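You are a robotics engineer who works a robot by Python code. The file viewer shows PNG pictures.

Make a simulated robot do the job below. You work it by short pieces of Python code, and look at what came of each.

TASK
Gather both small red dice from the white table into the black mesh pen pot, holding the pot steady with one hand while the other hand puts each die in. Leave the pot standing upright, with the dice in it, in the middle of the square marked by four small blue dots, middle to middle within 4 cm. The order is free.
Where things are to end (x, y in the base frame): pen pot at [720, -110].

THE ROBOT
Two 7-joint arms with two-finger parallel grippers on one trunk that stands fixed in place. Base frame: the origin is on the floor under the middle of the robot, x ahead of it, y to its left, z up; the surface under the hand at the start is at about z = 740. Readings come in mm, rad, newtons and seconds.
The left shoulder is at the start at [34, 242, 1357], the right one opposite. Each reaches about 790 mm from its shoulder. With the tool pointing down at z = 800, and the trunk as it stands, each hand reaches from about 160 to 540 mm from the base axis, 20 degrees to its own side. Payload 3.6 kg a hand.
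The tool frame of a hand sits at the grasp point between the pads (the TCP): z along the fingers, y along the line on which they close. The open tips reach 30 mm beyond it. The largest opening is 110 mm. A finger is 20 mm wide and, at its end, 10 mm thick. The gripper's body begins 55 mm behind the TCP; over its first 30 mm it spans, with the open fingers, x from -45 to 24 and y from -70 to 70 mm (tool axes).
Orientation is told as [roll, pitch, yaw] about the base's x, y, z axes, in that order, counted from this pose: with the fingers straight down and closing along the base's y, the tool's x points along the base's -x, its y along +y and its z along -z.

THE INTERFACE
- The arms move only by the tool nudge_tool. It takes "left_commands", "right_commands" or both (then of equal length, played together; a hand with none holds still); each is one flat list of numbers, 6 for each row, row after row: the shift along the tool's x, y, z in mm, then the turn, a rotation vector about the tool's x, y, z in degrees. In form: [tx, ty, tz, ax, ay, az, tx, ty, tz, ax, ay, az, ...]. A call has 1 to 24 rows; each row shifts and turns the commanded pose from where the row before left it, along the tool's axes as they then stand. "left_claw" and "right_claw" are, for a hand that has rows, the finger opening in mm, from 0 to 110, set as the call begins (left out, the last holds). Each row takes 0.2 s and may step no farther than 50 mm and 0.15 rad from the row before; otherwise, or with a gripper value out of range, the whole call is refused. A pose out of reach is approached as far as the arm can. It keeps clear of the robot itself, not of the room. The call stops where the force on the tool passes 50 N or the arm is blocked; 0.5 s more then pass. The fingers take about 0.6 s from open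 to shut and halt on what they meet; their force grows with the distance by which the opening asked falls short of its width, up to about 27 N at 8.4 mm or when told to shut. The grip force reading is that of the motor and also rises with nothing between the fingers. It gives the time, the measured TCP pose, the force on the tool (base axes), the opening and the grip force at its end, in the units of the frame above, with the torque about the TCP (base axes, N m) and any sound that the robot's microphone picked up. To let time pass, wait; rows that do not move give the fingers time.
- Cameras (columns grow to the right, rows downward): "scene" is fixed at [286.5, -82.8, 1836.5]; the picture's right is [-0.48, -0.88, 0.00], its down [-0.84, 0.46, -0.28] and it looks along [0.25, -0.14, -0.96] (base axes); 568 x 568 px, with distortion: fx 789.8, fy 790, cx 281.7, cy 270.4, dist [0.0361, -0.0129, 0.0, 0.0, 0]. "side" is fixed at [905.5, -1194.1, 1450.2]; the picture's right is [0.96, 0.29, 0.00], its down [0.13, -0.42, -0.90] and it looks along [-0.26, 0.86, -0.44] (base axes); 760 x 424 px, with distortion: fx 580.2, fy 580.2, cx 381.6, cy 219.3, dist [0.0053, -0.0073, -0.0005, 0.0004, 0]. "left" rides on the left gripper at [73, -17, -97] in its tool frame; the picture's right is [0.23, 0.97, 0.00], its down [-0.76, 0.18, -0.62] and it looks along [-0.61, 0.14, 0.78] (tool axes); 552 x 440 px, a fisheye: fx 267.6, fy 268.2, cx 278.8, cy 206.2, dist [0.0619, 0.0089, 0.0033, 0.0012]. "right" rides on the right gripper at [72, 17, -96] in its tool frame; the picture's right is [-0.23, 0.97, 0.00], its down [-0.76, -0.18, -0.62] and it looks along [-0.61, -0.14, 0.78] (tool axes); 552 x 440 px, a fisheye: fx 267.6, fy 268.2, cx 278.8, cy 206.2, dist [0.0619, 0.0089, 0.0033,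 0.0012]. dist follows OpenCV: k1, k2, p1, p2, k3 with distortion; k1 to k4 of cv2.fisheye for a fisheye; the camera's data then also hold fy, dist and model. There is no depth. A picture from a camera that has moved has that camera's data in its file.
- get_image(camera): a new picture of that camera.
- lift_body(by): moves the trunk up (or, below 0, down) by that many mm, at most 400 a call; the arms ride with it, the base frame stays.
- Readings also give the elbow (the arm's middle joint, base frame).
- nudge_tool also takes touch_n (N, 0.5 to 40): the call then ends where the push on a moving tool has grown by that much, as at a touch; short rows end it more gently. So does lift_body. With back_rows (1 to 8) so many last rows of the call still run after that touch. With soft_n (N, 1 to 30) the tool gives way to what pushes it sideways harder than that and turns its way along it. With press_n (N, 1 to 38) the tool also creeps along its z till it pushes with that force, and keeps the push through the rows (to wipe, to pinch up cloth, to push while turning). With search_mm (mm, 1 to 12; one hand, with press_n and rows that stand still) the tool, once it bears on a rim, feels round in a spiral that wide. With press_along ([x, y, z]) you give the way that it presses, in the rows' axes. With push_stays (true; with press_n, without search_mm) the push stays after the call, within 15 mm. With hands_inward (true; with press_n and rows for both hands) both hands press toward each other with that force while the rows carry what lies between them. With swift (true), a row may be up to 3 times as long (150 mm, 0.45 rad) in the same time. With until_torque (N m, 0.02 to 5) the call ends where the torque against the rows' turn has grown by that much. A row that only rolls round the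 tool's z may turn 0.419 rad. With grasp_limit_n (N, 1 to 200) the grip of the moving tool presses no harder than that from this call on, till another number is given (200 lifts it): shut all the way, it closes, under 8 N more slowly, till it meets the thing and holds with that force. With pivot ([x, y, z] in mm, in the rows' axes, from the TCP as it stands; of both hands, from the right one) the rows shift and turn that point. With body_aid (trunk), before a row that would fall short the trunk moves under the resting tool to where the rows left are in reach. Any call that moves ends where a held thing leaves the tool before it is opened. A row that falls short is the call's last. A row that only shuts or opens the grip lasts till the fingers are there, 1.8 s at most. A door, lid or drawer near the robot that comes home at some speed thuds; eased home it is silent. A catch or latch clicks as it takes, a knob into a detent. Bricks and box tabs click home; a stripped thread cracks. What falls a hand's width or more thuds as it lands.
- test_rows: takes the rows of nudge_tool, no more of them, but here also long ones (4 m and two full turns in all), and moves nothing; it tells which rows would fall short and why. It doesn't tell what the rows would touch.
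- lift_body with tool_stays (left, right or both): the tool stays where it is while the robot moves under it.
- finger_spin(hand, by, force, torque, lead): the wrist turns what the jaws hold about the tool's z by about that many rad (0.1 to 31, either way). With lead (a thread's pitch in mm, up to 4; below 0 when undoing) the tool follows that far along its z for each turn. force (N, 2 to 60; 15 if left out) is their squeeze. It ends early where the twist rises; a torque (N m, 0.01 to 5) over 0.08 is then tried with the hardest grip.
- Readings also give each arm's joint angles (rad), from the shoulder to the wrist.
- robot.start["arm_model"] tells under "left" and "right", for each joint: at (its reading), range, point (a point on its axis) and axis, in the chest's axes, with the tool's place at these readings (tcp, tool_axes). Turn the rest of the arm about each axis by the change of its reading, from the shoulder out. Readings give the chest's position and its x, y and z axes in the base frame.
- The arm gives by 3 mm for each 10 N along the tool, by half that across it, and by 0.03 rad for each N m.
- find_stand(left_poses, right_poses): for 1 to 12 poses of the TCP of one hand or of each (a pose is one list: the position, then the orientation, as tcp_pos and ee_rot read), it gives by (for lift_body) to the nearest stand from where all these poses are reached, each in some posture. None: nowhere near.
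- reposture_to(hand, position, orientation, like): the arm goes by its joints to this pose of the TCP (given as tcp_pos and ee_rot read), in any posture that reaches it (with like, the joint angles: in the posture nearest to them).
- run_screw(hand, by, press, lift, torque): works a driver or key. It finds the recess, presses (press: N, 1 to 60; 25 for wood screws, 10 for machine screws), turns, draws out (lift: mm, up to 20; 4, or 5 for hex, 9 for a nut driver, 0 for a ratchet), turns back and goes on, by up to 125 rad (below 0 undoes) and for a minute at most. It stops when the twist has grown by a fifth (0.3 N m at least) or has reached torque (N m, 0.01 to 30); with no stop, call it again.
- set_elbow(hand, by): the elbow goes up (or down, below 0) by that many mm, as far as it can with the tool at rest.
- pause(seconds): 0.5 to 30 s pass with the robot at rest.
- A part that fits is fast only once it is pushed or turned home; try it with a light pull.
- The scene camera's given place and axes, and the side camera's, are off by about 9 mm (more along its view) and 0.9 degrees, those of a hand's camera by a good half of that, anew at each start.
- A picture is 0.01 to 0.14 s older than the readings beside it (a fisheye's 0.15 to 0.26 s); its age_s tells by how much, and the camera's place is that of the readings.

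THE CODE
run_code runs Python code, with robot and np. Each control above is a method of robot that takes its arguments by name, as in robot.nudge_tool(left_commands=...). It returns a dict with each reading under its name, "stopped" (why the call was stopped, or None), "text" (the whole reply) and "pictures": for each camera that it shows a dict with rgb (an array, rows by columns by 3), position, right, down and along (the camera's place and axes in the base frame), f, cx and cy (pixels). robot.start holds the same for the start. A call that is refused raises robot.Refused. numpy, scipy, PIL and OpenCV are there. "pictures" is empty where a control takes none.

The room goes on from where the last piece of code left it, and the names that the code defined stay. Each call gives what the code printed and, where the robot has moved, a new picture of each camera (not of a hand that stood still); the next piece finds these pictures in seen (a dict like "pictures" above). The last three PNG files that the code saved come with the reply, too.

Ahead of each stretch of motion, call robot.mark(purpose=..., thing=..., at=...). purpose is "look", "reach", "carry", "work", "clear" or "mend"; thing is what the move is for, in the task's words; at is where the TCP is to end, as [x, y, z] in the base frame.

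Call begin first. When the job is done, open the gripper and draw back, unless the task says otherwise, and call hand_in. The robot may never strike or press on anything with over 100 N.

Request:
begin()

```text
The code runs in /workdir/runs/start0.
time_s: 0.0
left_tcp_pos: [467.0, 397.1, 1157.7]
left_ee_rot: [0.0, -0.001, 0.001]
left_force: [-0.3, -0.3, 0.2]
left_ft_torque: [0.0, -0.01, -0.02]
left_gripper_width: 109.9
left_grip_force: 0.1
left_joint angles: [1.175, 1.052, -0.99, 1.607, 2.147, -2.213, 1.257]
left_elbow: [200.0, 498.7, 1296.1]
right_tcp_pos: [402.6, -403.7, 1105.0]
right_ee_rot: [0.001, 0.0, 0.0]
right_force: [-0.2, 1.3, 0.6]
right_ft_torque: [-0.02, -0.01, 0.02]
right_gripper_width: 109.9
right_grip_force: 0.0
right_joint angles: [1.018, -0.37, 1.056, 1.855, 1.035, 2.546, 0.876]
right_elbow: [289.0, -151.4, 1201.0]
trunk travel left (down, up): [-471.0, 292.0]
chest position: [13.2, 0.3, 1356.4]
chest axes: [[0.9993, -0.0002, -0.0385], [0.0002, 1.0, -0.0001], [0.0385, 0.0001, 0.9993]]
at 0 s; pictures: scene, right, left, side
```

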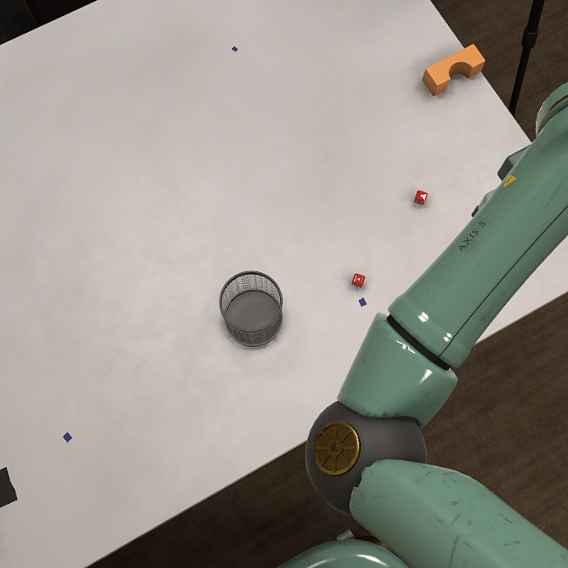

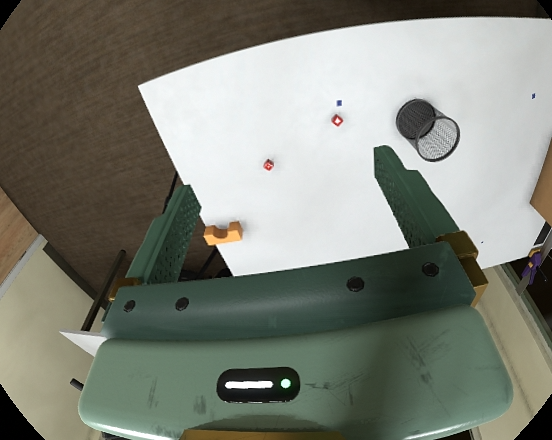

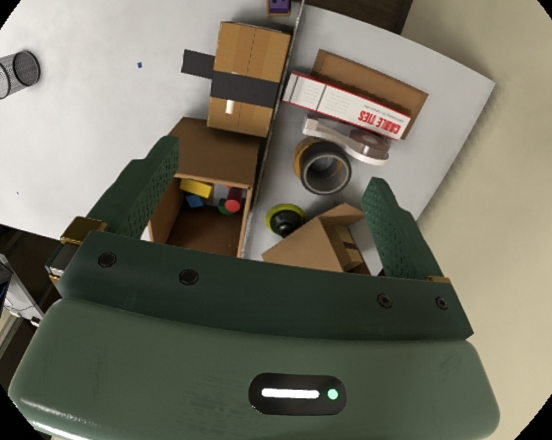

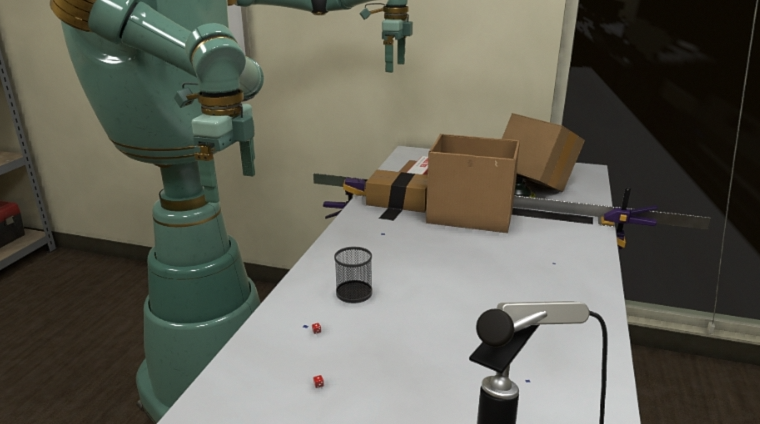

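```python
import cv2, json
from PIL import Image
from scipy.spatial.transform import Rotation as R
S=robot.start
print(S.keys())
for k,p in S['pictures'].items():
    print(k,{a:(b if a!='rgb' else b.shape) for a,b in p.items()})
print(S['arm_model'])
def zoom(p,box,s,name):
    im=Image.fromarray(p['rgb']).crop(box); im=im.resize((int(im.width*s),int(im.height*s)),Image.BICUBIC); im.save(name)
zoom(S['pictures']['scene'],(200,170,450,370),4.4,'a.png')
zoom(S['pictures']['side'],(280,220,480,420),5,'b.png')
zoom(S['pictures']['right'],(240,60,490,200),4.4,'c.png')
```

```text
dict_keys(['stopped', 'text', 'time_s', 'left_tcp_pos', 'left_ee_rot', 'left_force', 'left_ft_torque', 'left_gripper_width', 'left_grip_force', 'left_joint angles', 'left_elbow', 'right_tcp_pos', 'right_ee_rot', 'right_force', 'right_ft_torque', 'right_gripper_width', 'right_grip_force', 'right_joint angles', 'right_elbow', 'trunk travel left (down, up)', 'chest position', 'chest axes', 'pictures', 'arm_model'])
scene {'position': array([ 286.5,  -82.8, 1836.5]), 'right': array([-0.4792, -0.8777,  0.    ]), 'down': array([-0.8414,  0.4593, -0.2846]), 'along': array([ 0.2498, -0.1364, -0.9587]), 'f': 789.8, 'cx': 281.7, 'cy': 270.4, 'fy': 790.0, 'dist': array([ 0.0361, -0.0129,  0.    ,  0.    ,  0.    ]), 'model': 'radial', 'age_s': 0.101, 'rgb': (568, 568, 3)}
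right {'position': array([ 329.9, -386.2, 1202.1]), 'right': array([2.267e-01, 9.740e-01, 6.000e-04]), 'down': array([ 0.7619, -0.1778,  0.6228]), 'along': array([ 0.6067, -0.1408, -0.7824]), 'f': 267.6, 'cx': 278.8, 'cy': 206.2, 'fy': 268.2, 'dist': array([0.0619, 0.0089, 0.0033, 0.0012]), 'model': 'fisheye', 'age_s': 0.182, 'rgb': (440, 552, 3)}
left {'position': array([ 392.2,  380.3, 1255.8]), 'right': array([-2.280e-01,  9.736e-01,  2.000e-04]), 'down': array([0.7612, 0.178 , 0.6236]), 'along': array([ 0.6071,  0.1423, -0.7817]), 'f': 267.6, 'cx': 278.8, 'cy': 206.2, 'fy': 268.2, 'dist': array([0.0619, 0.0089, 0.0033, 0.0012]), 'model': 'fisheye', 'age_s': 0.16, 'rgb': (440, 552, 3)}
side {'position': array([  905.5, -1194.1,  1450.2]), 'right': array([0.9558, 0.2941, 0.    ]), 'down': array([ 0.128 , -0.4159, -0.9004]), 'along': array([-0.2648,  0.8605, -0.4351]), 'f': 580.2, 'cx': 381.6, 'cy': 219.3, 'fy': 580.2, 'dist': array([ 0.0053, -0.0073, -0.0005,  0.0004,  0.    ]), 'model': 'radial', 'age_s': 0.106, 'rgb': (424, 760, 3)}
{'left': {'at': [1.17426, 1.05226, -0.98995, 1.6071, 2.14745, -2.21255, 1.25664], 'range': [[-1.15192, 2.96706], [-0.40143, 2.56563], [-2.56563, 2.56563], [0.03491, 2.51327], [-2.86234, 2.86234], [-2.86234, 2.86234], [-3.00197, 3.00197]], 'point': [[19.4, 173.5, 0.3], [19.4, 241.6, 0.3], [62.2, 322.9, -17.6], [187.8, 500.5, -52.8], [281.7, 484.3, -36.7], [451.0, 397.0, 8.9], [453.2, 397.0, -46.1]], 'axis': [[0.0, -1.0, -0.0001], [0.3859, -0.0001, 0.9225], [-0.4573, -0.8685, 0.1912], [0.117, -0.2719, -0.9552], [-0.8644, 0.4456, -0.2327], [-0.8425, -0.2679, 0.4673], [-0.0393, -0.0003, 0.9992]], 'slides': [False, False, False, False, False, False, False], 'tcp': [458.5, 397.0, -181.0], 'tool_axes': [[-0.9992, -0.0003, -0.0393], [-0.0003, 1.0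, 0.0002], [0.0393, 0.0003, -0.9992]]}, 'right': {'at': [1.01823, -0.37036, 1.05558, 1.85581, 1.03428, 2.54644, 0.87581], 'range': [[-1.15192, 2.96706], [-0.40143, 2.56563], [-2.56563, 2.56563], [0.03491, 2.51327], [-2.86234, 2.86234], [-2.86234, 2.86234], [-3.00197, 3.00197]], 'point': [[19.4, -173.8, 0.2], [19.4, -241.9, 0.2], [93.7, -208.0, -45.5], [282.4, -152.6, -144.9], [334.9, -230.2, -121.3], [390.2, -402.6, -46.6], [392.3, -402.6, -101.6]], 'axis': [[0.0, -1.0, -0.0001], [-0.5245, 0.0001, -0.8514], [0.7937, 0.362, -0.4889], [-0.3045, -0.4592, -0.8345], [0.2822, -0.8803, 0.3814], [0.6834, -0.5547, -0.4746], [0.0383, 0.0005, -0.9993]], 'slides': [False, False, False, False, False, False, False], 'tcp': [397.5, -402.5, -236.5], 'tool_axes': [[-0.9993, 0.0006, -0.0383], [0.0006, 1.0, 0.0005], [0.0383, 0.0005, -0.9993]]}}
at 0 s; pictures: a.png, b.png, c.png
```

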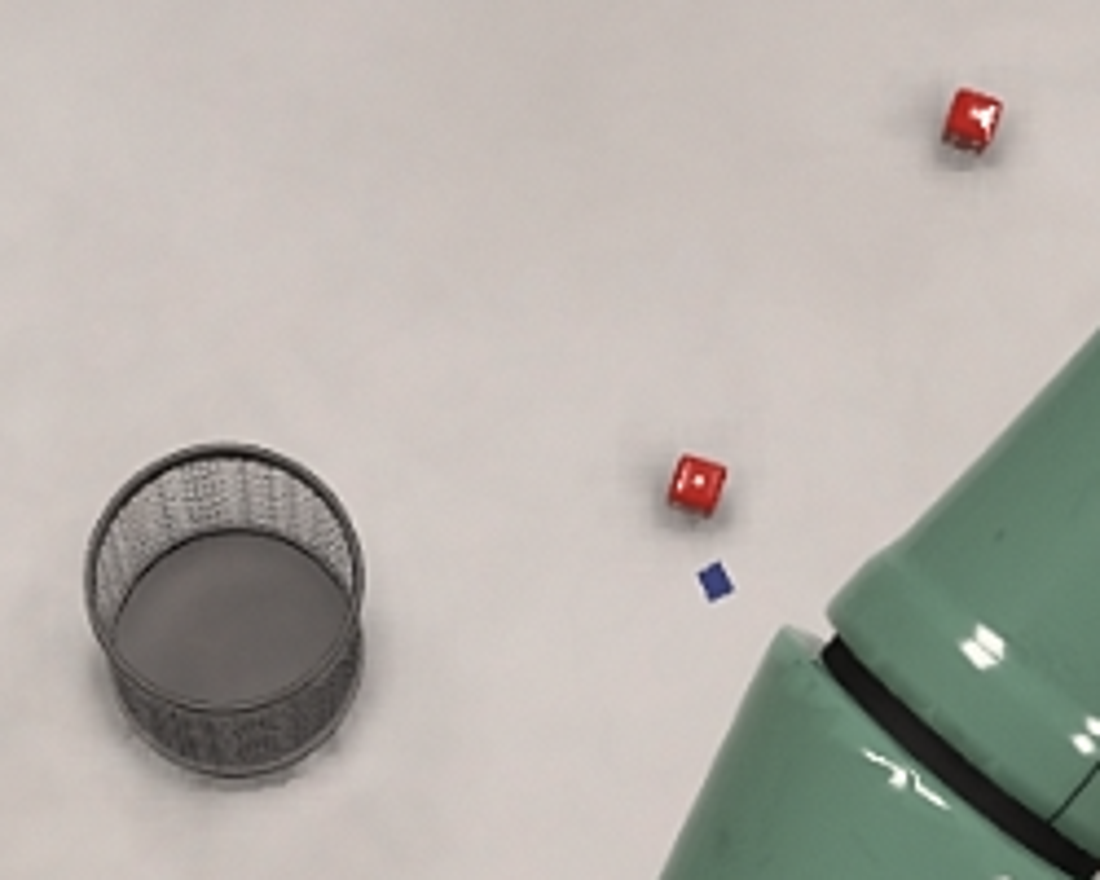

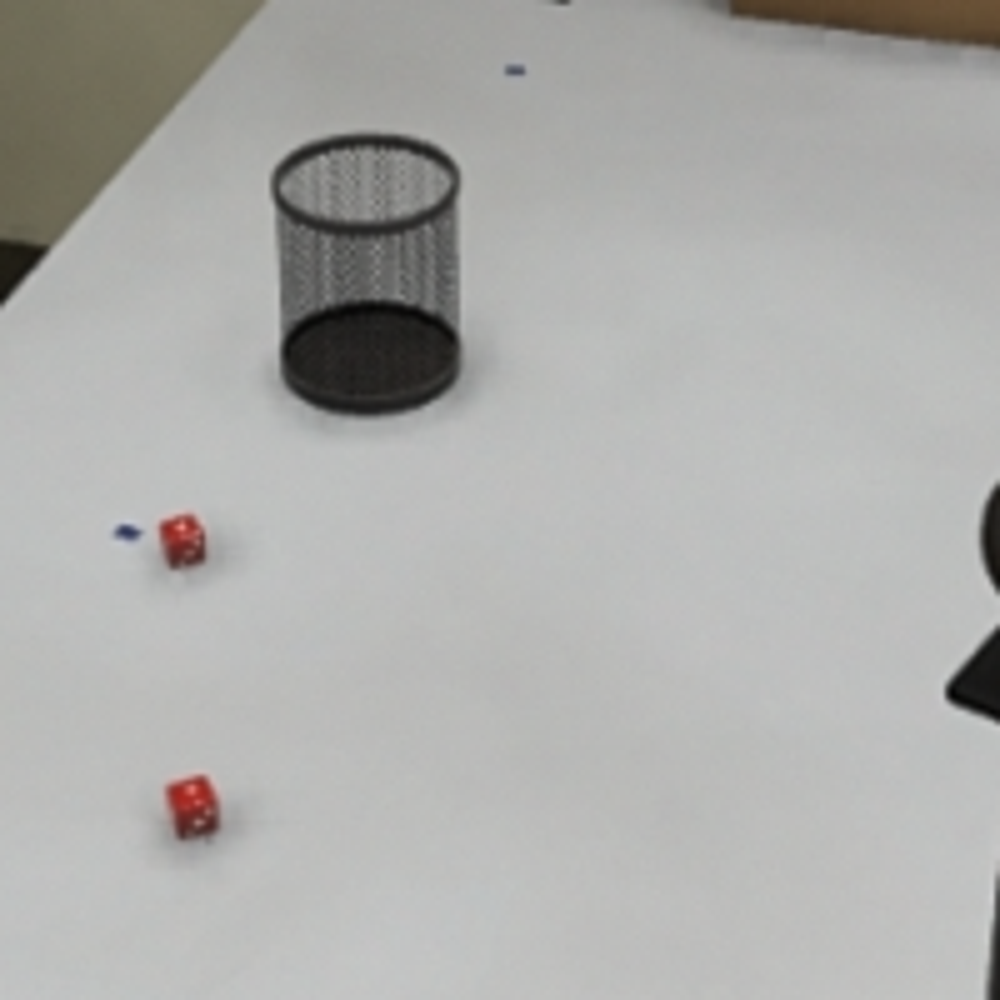

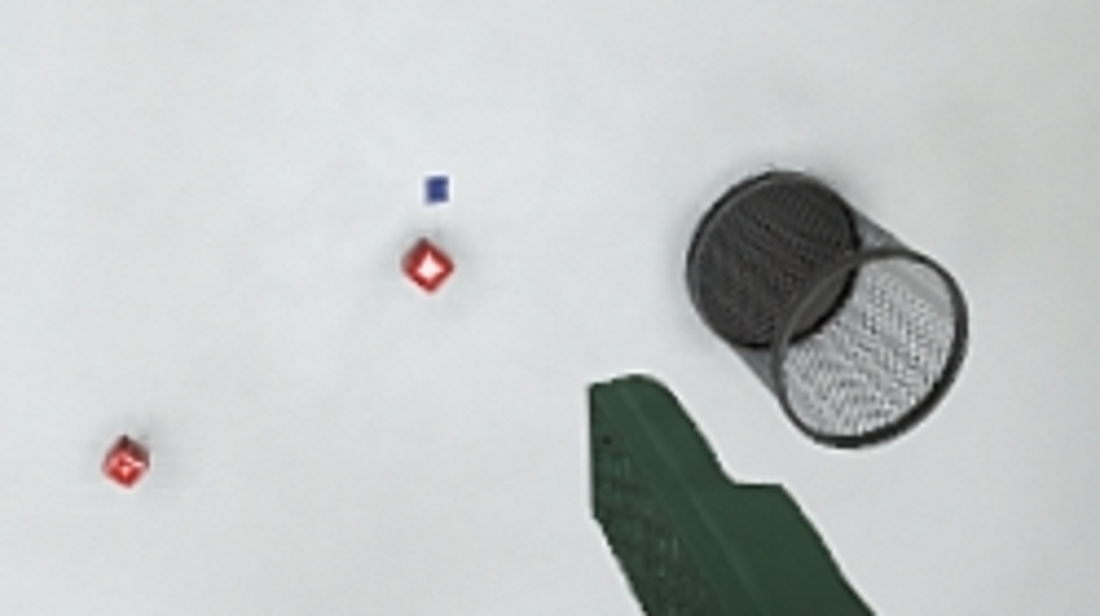

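```python
def Kof(p): return np.array([[p['f'],0,p['cx']],[0,p['fy'],p['cy']],[0,0,1.]])
def Rof(p):
    M=np.array([p['right'],p['down'],p['along']]).T
    u,_,vt=np.linalg.svd(M); return u@vt
def ray(p,uv):
    pts=np.array(uv,float).reshape(-1,1,2)
    if p['model']=='fisheye': n=cv2.fisheye.undistortPoints(pts,Kof(p),np.array(p['dist'],float))
    else: n=cv2.undistortPoints(pts,Kof(p),np.array(p['dist'],float))
    d=np.append(n.ravel(),1); d=Rof(p)@d; return np.array(p['position'],float),d/np.linalg.norm(d)
def onz(p,uv,z):
    o,d=ray(p,uv); return o+d*(z-o[2])/d[2]
def proj(p,X):
    X=np.array(X,float).reshape(-1,3); c=(X-p['position'])@Rof(p)
    if p['model']=='fisheye': uv,_=cv2.fisheye.projectPoints(c.reshape(-1,1,3),np.zeros(3),np.zeros(3),Kof(p),np.array(p['dist'],float))
    else: uv,_=cv2.projectPoints(c,np.zeros(3),np.zeros(3),Kof(p),np.array(p['dist'],float))
    return uv.reshape(-1,2)
def tri(obs):
    A=np.zeros((3,3));b=np.zeros(3);rs=[]
    for p,uv in obs:
        o,d=ray(p,uv);M=np.eye(3)-np.outer(d,d);A+=M;b+=M@o;rs.append((o,M))
    X=np.linalg.solve(A,b); return X.round(1),[round(float(np.linalg.norm(M@(X-o))),1) for o,M in rs]
def blobs(p,kind):
    a=p['rgb'].astype(float)
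    s=(a[...,0]-np.maximum(a[...,1],a[...,2])>45)&(a[...,1]<0.55*a[...,0]) if kind=='red' else (a[...,2]-np.maximum(a[...,0],a[...,1])>14)
    n,l,st,c=cv2.connectedComponentsWithStats(cv2.morphologyEx(s.astype(np.uint8),cv2.MORPH_CLOSE,np.ones((5,5))))
    return [(c[i].round(1).tolist(),int(st[i,4])) for i in range(1,n)]
P0=S['pictures']
for k in P0:
    print(k,'red',blobs(P0[k],'red')[:20]);print(k,'blue',blobs(P0[k],'blue')[:20])
zoom(P0['left'],(0,0,300,260),3.5,'a.png')
zoom(P0['side'],(300,100,720,424),2.6,'b.png')
```

```text
scene red [([459.0, 62.4], 7), ([464.5, 63.0], 2), ([467.0, 64.0], 1), ([420.5, 196.3], 107), ([358.0, 279.6], 116)]
scene blue [([234.1, 48.6], 17), ([362.1, 301.6], 44), ([67.1, 436.9], 51)]
right red [([336.9, 120.4], 66), ([268.2, 165.1], 47)]
right blue [([533.2, 95.8], 16), ([338.7, 102.6], 39), ([532.6, 266.1], 158)]
left red [([352.4, 93.1], 248), ([294.0, 104.0], 1), ([309.0, 109.0], 1), ([336.6, 118.4], 60), ([366.2, 117.0], 111), ([388.3, 125.5], 175), ([364.5, 128.0], 2), ([368.0, 129.0], 1), ([229.0, 186.5], 8), ([232.2, 205.0], 163)]
left blue [([280.9, 5.4], 65), ([139.5, 64.6], 19), ([194.7, 201.4], 106), ([0.0, 295.5], 2)]
side red [([425.0, 172.0], 1), ([7.2, 208.6], 83), ([315.7, 326.8], 39), ([317.8, 379.8], 61)]
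side blue [([331.5, 204.0], 10), ([615.7, 212.9], 110), ([645.0, 209.0], 3), ([642.8, 220.4], 99), ([305.2, 326.1], 12), ([527.5, 380.8], 10)]
at 0 s; pictures: a.png, b.png
```

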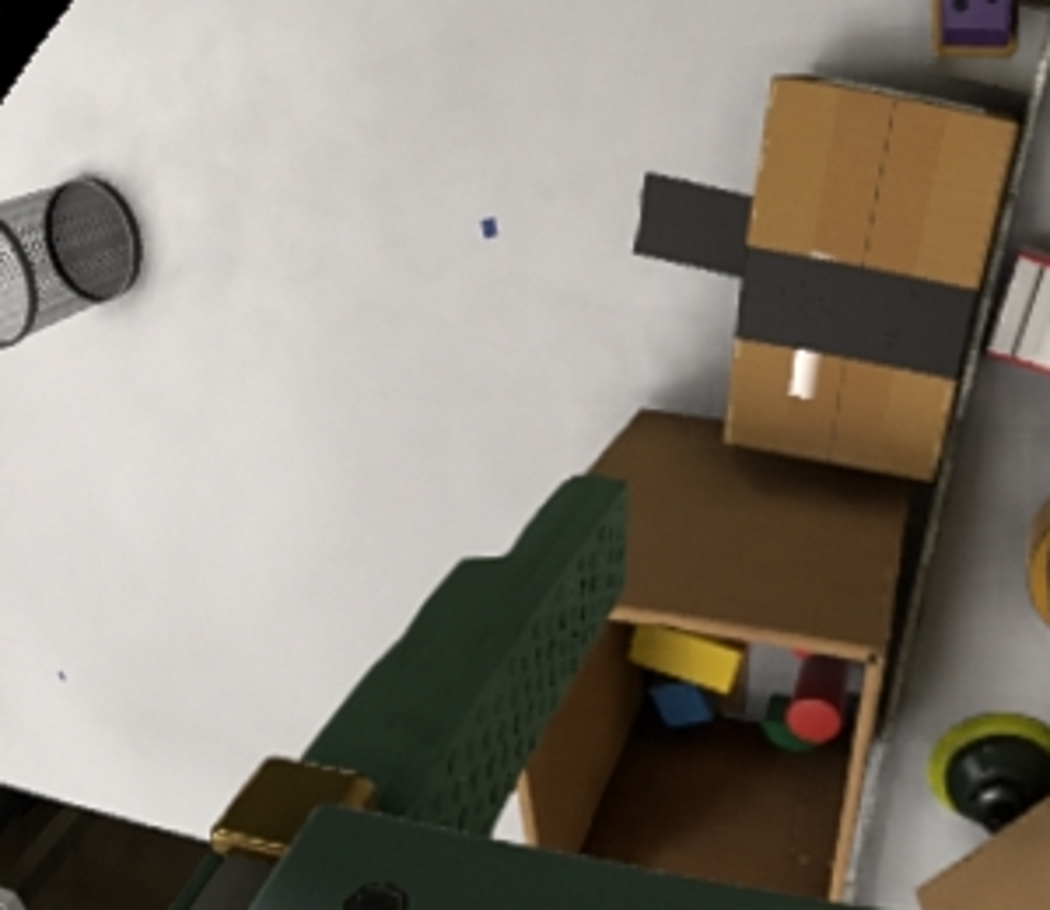

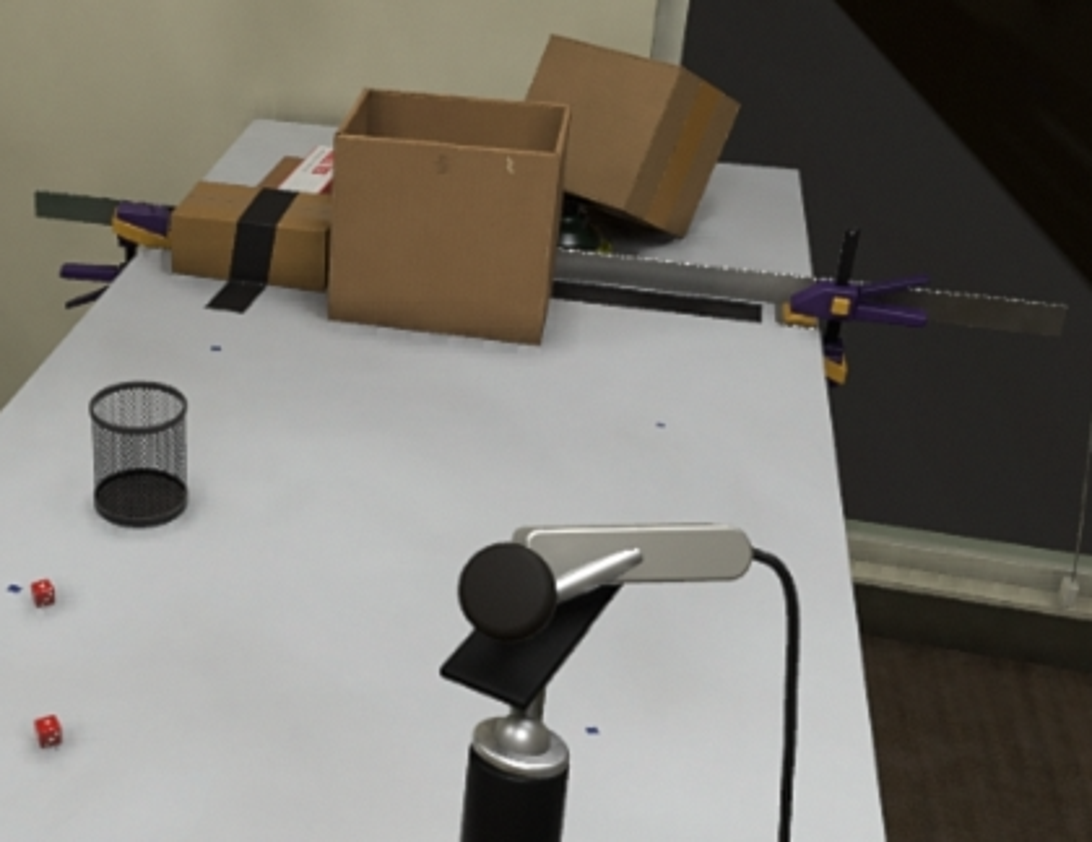

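```python
sc,sd,rc,lc=P0['scene'],P0['side'],P0['right'],P0['left']
O={'dotNR':{'scene':(362.1,301.6),'side':(305.1,326.1),'right':(338.7,102.6)},
'dotNL':{'scene':(67.1,436.9),'side':(382.5,233.6),'right':(533.2,95.8),'left':(139.4,64.6)},
'dotFR':{'scene':(234.3,48.5),'side':(527.4,380.6)},
'dotFL':{'side':(553.5,263.0),'left':(17.1,192.6),'right':(482,241.5)},
'die1':{'scene':(358.0,280.2),'side':(316.1,327.8),'right':(336.7,119.8)},
'die2':{'scene':(420.5,197.2),'side':(318.1,380.9),'right':(268.2,164.3)},
'potTop':{'scene':(200+225/4.4-.5,170+577/4.4-.5),'side':(280+366/5-.5,220+184/5-.5),'right':(240+870/4.4-.5,60+347/4.4-.5)},
'potBot':{'scene':(200+236/4.4-.5,170+653/4.4-.5),'side':(280+371/5-.5,220+360/5-.5),'right':(240+773/4.4-.5,60+258/4.4-.5),'left':(96/3.5-.5,238/3.5-.5)}}
for n,o in O.items():
    print(n,tri([(P0[k],uv) for k,uv in o.items()]))
    z=748 if 'die' in n else 740
    print('   ',{k:onz(P0[k],uv,z).round(0).tolist() for k,uv in o.items()})
```

```text
dotNR (array([ 477.5, -317. ,  746.6]), [2.5, 4.2, 5.9])
    {'scene': [476.0, -317.0, 740.0], 'side': [471.0, -313.0, 740.0], 'right': [486.0, -314.0, 740.0]}
dotNL (array([510. , 127.8, 739.8]), [5.5, 8.5, 10.2, 4.7])
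    {'scene': [505.0, 130.0, 740.0], 'side': [501.0, 127.0, 740.0], 'right': [520.0, 125.0, 740.0], 'left': [513.0, 131.0, 740.0]}
dotFR (array([ 920.3, -347.8,  744.8]), [4.4, 4.4])
    {'scene': [928.0, -348.0, 740.0], 'side': [917.0, -346.0, 740.0]}
dotFL (array([836.9, -95.1, 865.5]), [103.0, 75.5, 76.9])
    {'side': [945.0, 100.0, 740.0], 'left': [927.0, -341.0, 740.0], 'right': [959.0, 95.0, 740.0]}
die1 (array([ 505.6, -325.9,  754.9]), [2.1, 4.2, 5.6])
    {'scene': [505.0, -327.0, 748.0], 'side': [500.0, -322.0, 748.0], 'right': [514.0, -323.0, 748.0]}
die2 (array([ 569.2, -467.4,  754.6]), [1.7, 4.2, 5.3])
    {'scene': [571.0, -472.0, 748.0], 'side': [564.0, -465.0, 748.0], 'right': [576.0, -464.0, 748.0]}
potTop (array([ 530.5, -173.1,  838.3]), [3.5, 3.9, 4.4])
    {'scene': [554.0, -178.0, 740.0], 'side': [467.0, -13.0, 740.0], 'right': [590.0, -117.0, 740.0]}
potBot (array([ 532.1, -168.3,  742.4]), [2.9, 7.2, 6.0, 6.5])
    {'scene': [530.0, -169.0, 740.0], 'side': [523.0, -163.0, 740.0], 'right': [539.0, -169.0, 740.0], 'left': [536.0, -164.0, 740.0]}
at 0 s; pictures: none, as the robot has not moved
```

```python
from scipy.optimize import least_squares
O['dotFR']['left']=O['dotFL'].pop('left')
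cams=['scene','side','right','left']; names=list(O)
def adj(p,x):
    q=dict(p); M=Rof(p); q['position']=p['position']+M@x[:3]; M2=M@R.from_rotvec(x[3:6]).as_matrix()
    q['right'],q['down'],q['along']=M2.T; return q
def res(x):
    r=[];C={c:adj(P0[c],x[6*i:6*i+6]) for i,c in enumerate(cams)}
    for i,c in enumerate(cams):
        s=1 if i<2 else .55
        r+=list(x[6*i:6*i+3]/(s*np.array([5,5,8])))+list(x[6*i+3:6*i+6]/(s*np.radians(.52)))
    zt=x[24]; r.append((zt-740)/4)
    for j,n in enumerate(names):
        X=x[25+3*j:28+3*j]
        for c,uv in O[n].items(): r+=list((proj(C[c],X)[0]-uv)/(.4 if 'dot' in n else .8))
        if 'dot' in n: r.append((X[2]-zt)/.3)
        if 'die' in n: r.append((X[2]-zt-8)/1.5)
    return np.array(r)
x0=np.concatenate([np.zeros(24),[740]]+[tri([(P0[k],uv) for k,uv in O[n].items()])[0] for n in names])
sol=least_squares(res,x0,x_scale='jac'); x=sol.x; print(sol.cost,x[24])
CAL={c:x[6*i:6*i+6] for i,c in enumerate(cams)}
for c in cams: print(c,CAL[c][:3].round(1),np.degrees(CAL[c][3:]).round(2))
PT={n:x[25+3*j:28+3*j] for j,n in enumerate(names)}
for n in PT: print(n,PT[n].round(1))
print(np.mean([PT[n] for n in PT if 'dot' in n],0))
C0={c:adj(P0[c],CAL[c]) for c in cams}
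# pot diameter
a=onz(C0['scene'],(200+85/4.4-.5,170+577/4.4-.5),PT['potTop'][2]);b=onz(C0['scene'],(200+365/4.4-.5,170+577/4.4-.5),PT['potTop'][2]);print('diam',np.linalg.norm(a-b))
def topview(p,c,z,half=30,s=10):
    g=np.arange(-half,half,1/s); X,Y=np.meshgrid(-g,-g,indexing='ij')
    W=np.stack([c[0]+X,c[1]+Y,np.full_like(X,z)],-1); uv=proj(p,W.reshape(-1,3)).reshape(X.shape+(2,)).astype(np.float32)
    return cv2.remap(p['rgb'],uv[...,0],uv[...,1],cv2.INTER_CUBIC)
Image.fromarray(np.vstack([np.hstack([topview(C0[c],PT[d],x[24]+16,20) for c in ['scene','right','side']]) for d in ['die1','die2']])).save('a.png')
R0=np.diag([-1.,1,-1])
def rpy2M(r): return R.from_euler('xyz',r).as_matrix()@R0
def M2rpy(M): return R.from_matrix(M@R0.T).as_euler('xyz')
def sideM(az,dn):
    az,dn=np.radians([az,dn]); z=np.array([np.cos(az)*np.cos(dn),np.sin(az)*np.cos(dn),-np.sin(dn)]); y=np.array([-np.sin(az),np.cos(az),0]); return np.array([np.cross(y,z),y,z]).T
print(sideM(0,90).round(2),sideM(0,0).round(2))
```

```text
6.45164133808457 739.7590127838686
scene [-1.3 -1.2 14.8] [ 0.04 -0.22  0.48]
side [ 3.6  0.6 -4.1] [-0.    0.32 -0.05]
right [-0.4 -1.1 -6.1] [ 0.05  0.14 -0.2 ]
left [ 0.   0.5 -0.5] [-0.   -0.12  0.06]
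dotNR [ 481.5 -311.8  739.7]
dotNL [513.4 130.2 739.8]
dotFR [ 927.7 -345.1  739.8]
dotFL [957.6 102.6 739.7]
die1 [ 509.9 -320.8  747.8]
die2 [ 573.6 -464.   747.8]
potTop [ 535.5 -166.9  833. ]
potBot [ 535.  -165.5  741.4]
[ 720.04563427 -106.02850699  739.75753305]
diam 82.28205051130479
[[-1. -0.  0.]
 [ 0.  1.  0.]
 [-0.  0. -1.]] [[-0. -0.  1.]
 [ 0.  1.  0.]
 [-1.  0. -0.]]
at 0 s; pictures: a.png
```

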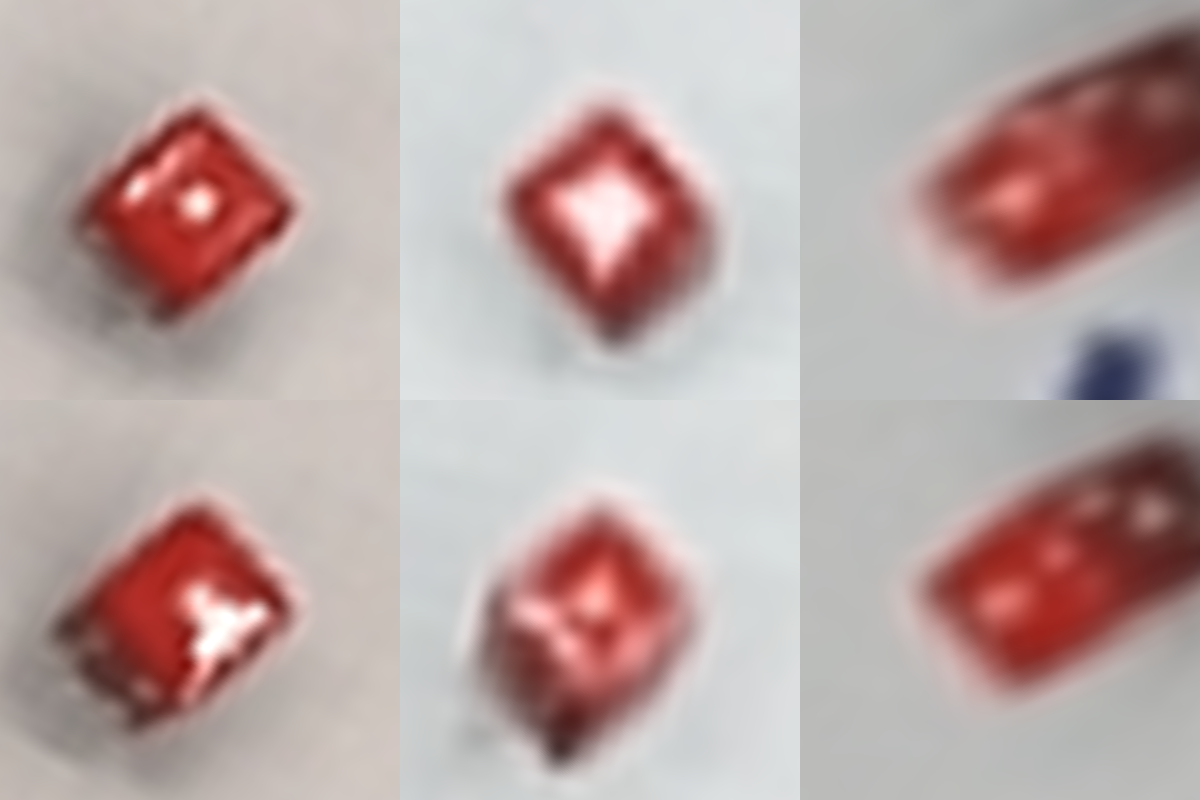

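```python
def pose(p,M): return [float(v) for v in p]+[float(v) for v in M2rpy(M)]
FLIP=np.diag([-1.,-1,1])
def fs(**k):
    try:
        r=robot.find_stand(**k); return r['text']
    except robot.Refused as e: return 'REF '+str(e)
print(fs(right_poses=[pose([510,-321,773],rpy2M([0,0,-.785])),pose([574,-464,773],rpy2M([0,0,-.83])),pose([535,-166,810],rpy2M([0,0,-.785]))]))
print(fs(right_poses=[pose([510,-321,773],rpy2M([0,0,.785])),pose([574,-464,773],rpy2M([0,0,.73])),pose([535,-166,810],rpy2M([0,0,.785]))]))
print(fs(right_poses=[pose([720,-108,810],rpy2M([0,0,.785]))]))
for az in (-30,-45,-60):
  for dn in (10,25):
    for fl in (0,1):
        M=sideM(az,dn)@(FLIP if fl else np.eye(3))
        print(az,dn,fl,'|',fs(left_poses=[pose([530,-160,800],M)]),'|',fs(left_poses=[pose([712,-102,800],M)]))
zoom(P0['side'],(150,20,300,220),5.5,'a.png');zoom(P0['side'],(340,0,440,90),10,'b.png')
```

```text
by: -400.0
by: -400.0
by: -400.0
-30 10 0 | by: -400.0 | by: -400.0
-30 10 1 | by: -400.0 | by: -400.0
-30 25 0 | by: -400.0 | by: -400.0
-30 25 1 | by: -400.0 | by: -400.0
-45 10 0 | by: -300.0 | by: -400.0
-45 10 1 | by: -300.0 | by: -400.0
-45 25 0 | by: -300.0 | by: -400.0
-45 25 1 | by: -300.0 | by: -400.0
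-60 10 0 | by: -300.0 | by: -400.0
-60 10 1 | by: -300.0 | by: -400.0
-60 25 0 | by: -300.0 | by: -400.0
-60 25 1 | by: -300.0 | by: -400.0
at 0 s; pictures: scene, side, a.png, b.png
```

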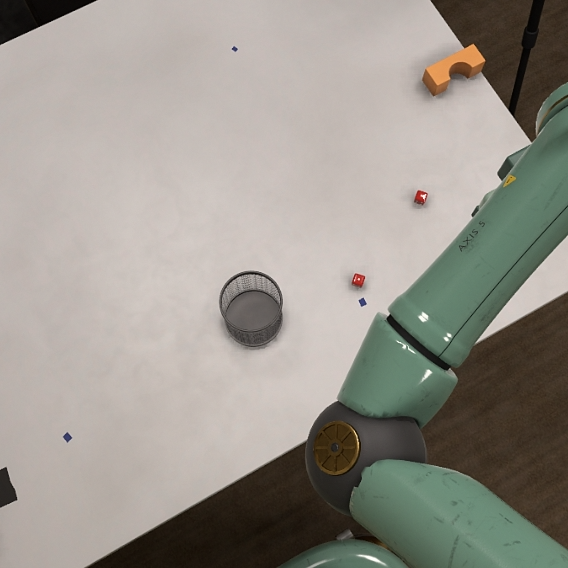

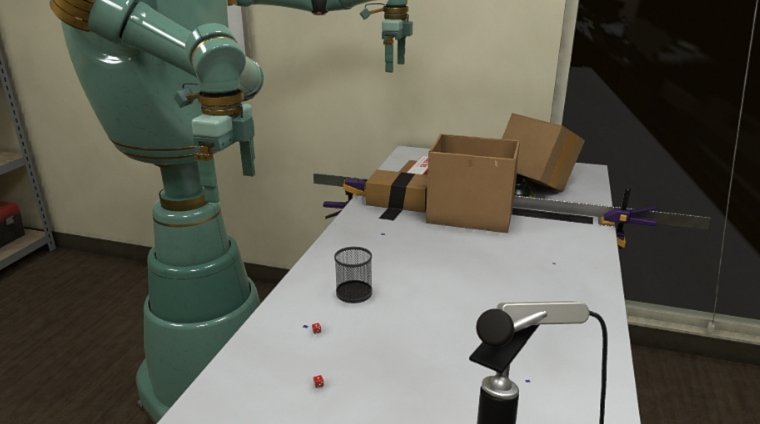

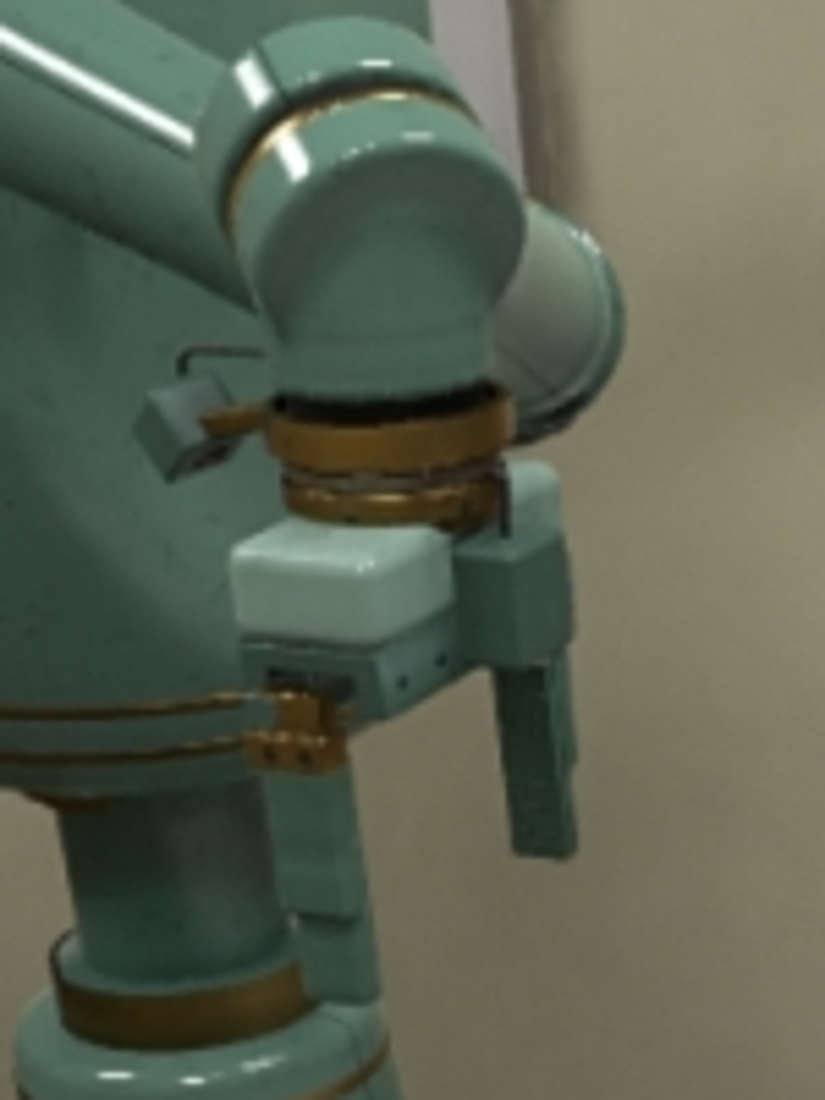

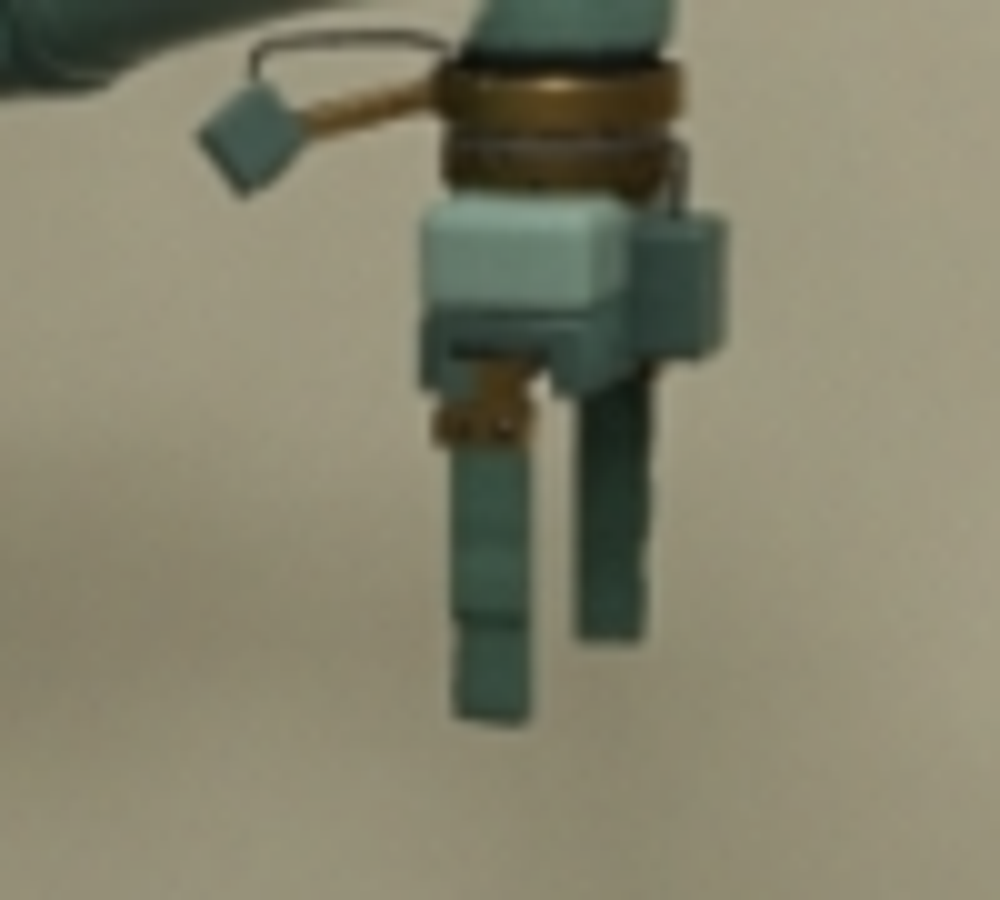

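```python
def ony(p,uv,y):
    o,d=ray(p,uv); return o+d*(y-o[1])/d[1]
sdc=C0['side']
for uv in [(182,200),(180,168),(120,150),(85,90),(215,160),(240,80),(192,265),(200,310)]: print(uv,ony(sdc,uv,0).round(0))
print('table edge',[onz(C0['scene'],uv,740).round(0) for uv in [(88,566),(306,441),(478,343),(566,293),(433,2),(528,138)]])
print('open box bottom',[onz(sdc,(300+u/2.6,100+v/2.6),740).round(0) for u,v in [(329,318),(541,343)]])
print('box top NL',tri([(sdc,(300+335/2.6,100+135/2.6)),(C0['left'],(166,173))]))
b=onz(sdc,(300+329/2.6,100+318/2.6),740);print(ony(sdc,(300+335/2.6,100+135/2.6),b[1]))
print('box top far',tri([(sdc,(300+365/2.6,100+90/2.6)),(C0['left'],(252,186))]))
print('low box',tri([(sdc,(300+171/2.6,100+213/2.6)),(C0['left'],(772/3.5,78/3.5))]))
print('arch',onz(C0['scene'],(453,68),760))
def by(**k):
    try: return robot.find_stand(**k)['by']
    except robot.Refused as e: return None
import time;t=time.time()
for z in (800,):
    print(z,[(x_,by(right_poses=[pose([x_,-242,z],R0)])) for x_ in range(480,1000,20)])
print(time.time()-t)
```

```text
(182, 200) [ -4.   0. 825.]
(180, 168) [  6.   0. 917.]
(120, 150) [-172.    0.  947.]
(85, 90) [-243.    0. 1101.]
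(215, 160) [113.   0. 950.]
(240, 80) [ 207.    0. 1156.]
(192, 265) [ -5.   0. 625.]
(200, 310) [ -3.   0. 474.]
table edge [array([352., 174., 740.]), array([ 352., -147.,  740.]), array([ 352., -422.,  740.]), array([ 353., -568.,  740.]), array([ 847., -658.,  740.]), array([ 578., -657.,  740.])]
open box bottom [array([611., 231., 740.]), array([835., 239., 740.])]
box top NL (array([608.9, 262.8, 938.9]), [6.5, 6.5])
[609.63912534 231.45066916 946.25715388]
box top far (array([607.6, 391.2, 945.2]), [0.1, 0.1])
low box (array([412.5, 294.5, 812.9]), [0.2, 0.2])
arch [ 724.45239775 -612.85435395  760.        ]
800 [(480, -200.0), (500, -200.0), (520, -200.0), (540, -200.0), (560, -300.0), (580, -300.0), (600, -300.0), (620, -400.0), (640, -400.0), (660, -400.0), (680, -400.0), (700, -400.0), (720, -400.0), (740, None), (760, None), (780, None), (800, None), (820, None), (840, None), (860, None), (880, None), (900, None), (920, None), (940, None), (960, None), (980, None)]
1.848214864730835
at 0 s; pictures: scene, side
```

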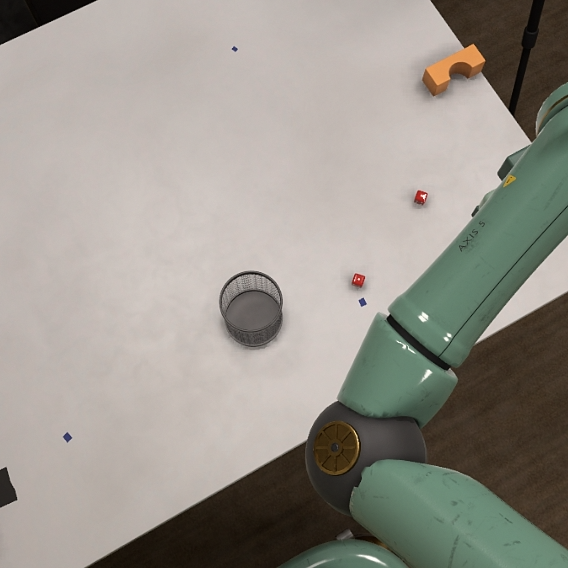

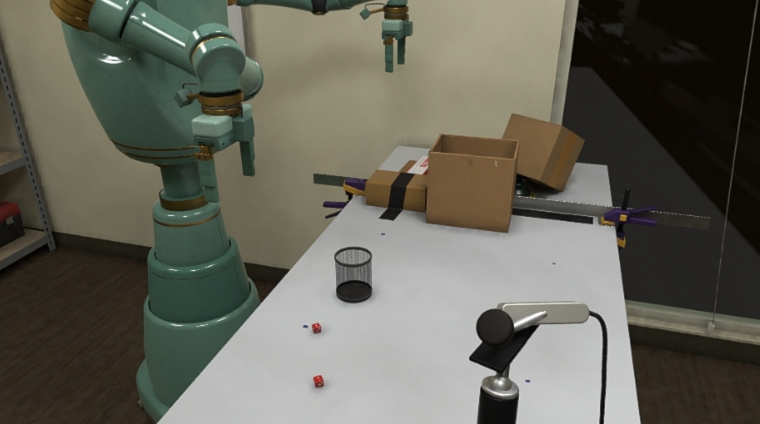

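```python
def maxx(y,z,lvl,lo=300,hi=900):
    for _ in range(8):
        m=(lo+hi)/2; b=by(right_poses=[pose([m,y,z],R0)])
        if b is not None and b>=lvl: lo=m
        else: hi=m
    return lo
for lvl in (-200,-300,-400,-500):
    print(lvl,[(z,round(maxx(-242,z,lvl))) for z in (450,550,650,750,850)])
print(by(right_poses=[pose([600,-242,450],R0)]),by(right_poses=[pose([640,-242,450],R0)]),by(right_poses=[pose([680,-242,450],R0)]))
```

```text
-200 [(450, 300), (550, 338), (650, 455), (750, 518), (850, 555)]
-300 [(450, 382), (550, 495), (650, 560), (750, 595), (850, 609)]
-400 [(450, 649), (550, 701), (650, 729), (750, 741), (850, 734)]
-500 [(450, 649), (550, 701), (650, 729), (750, 741), (850, 734)]
-400.0 -400.0 None
at 0 s; pictures: scene, side
```

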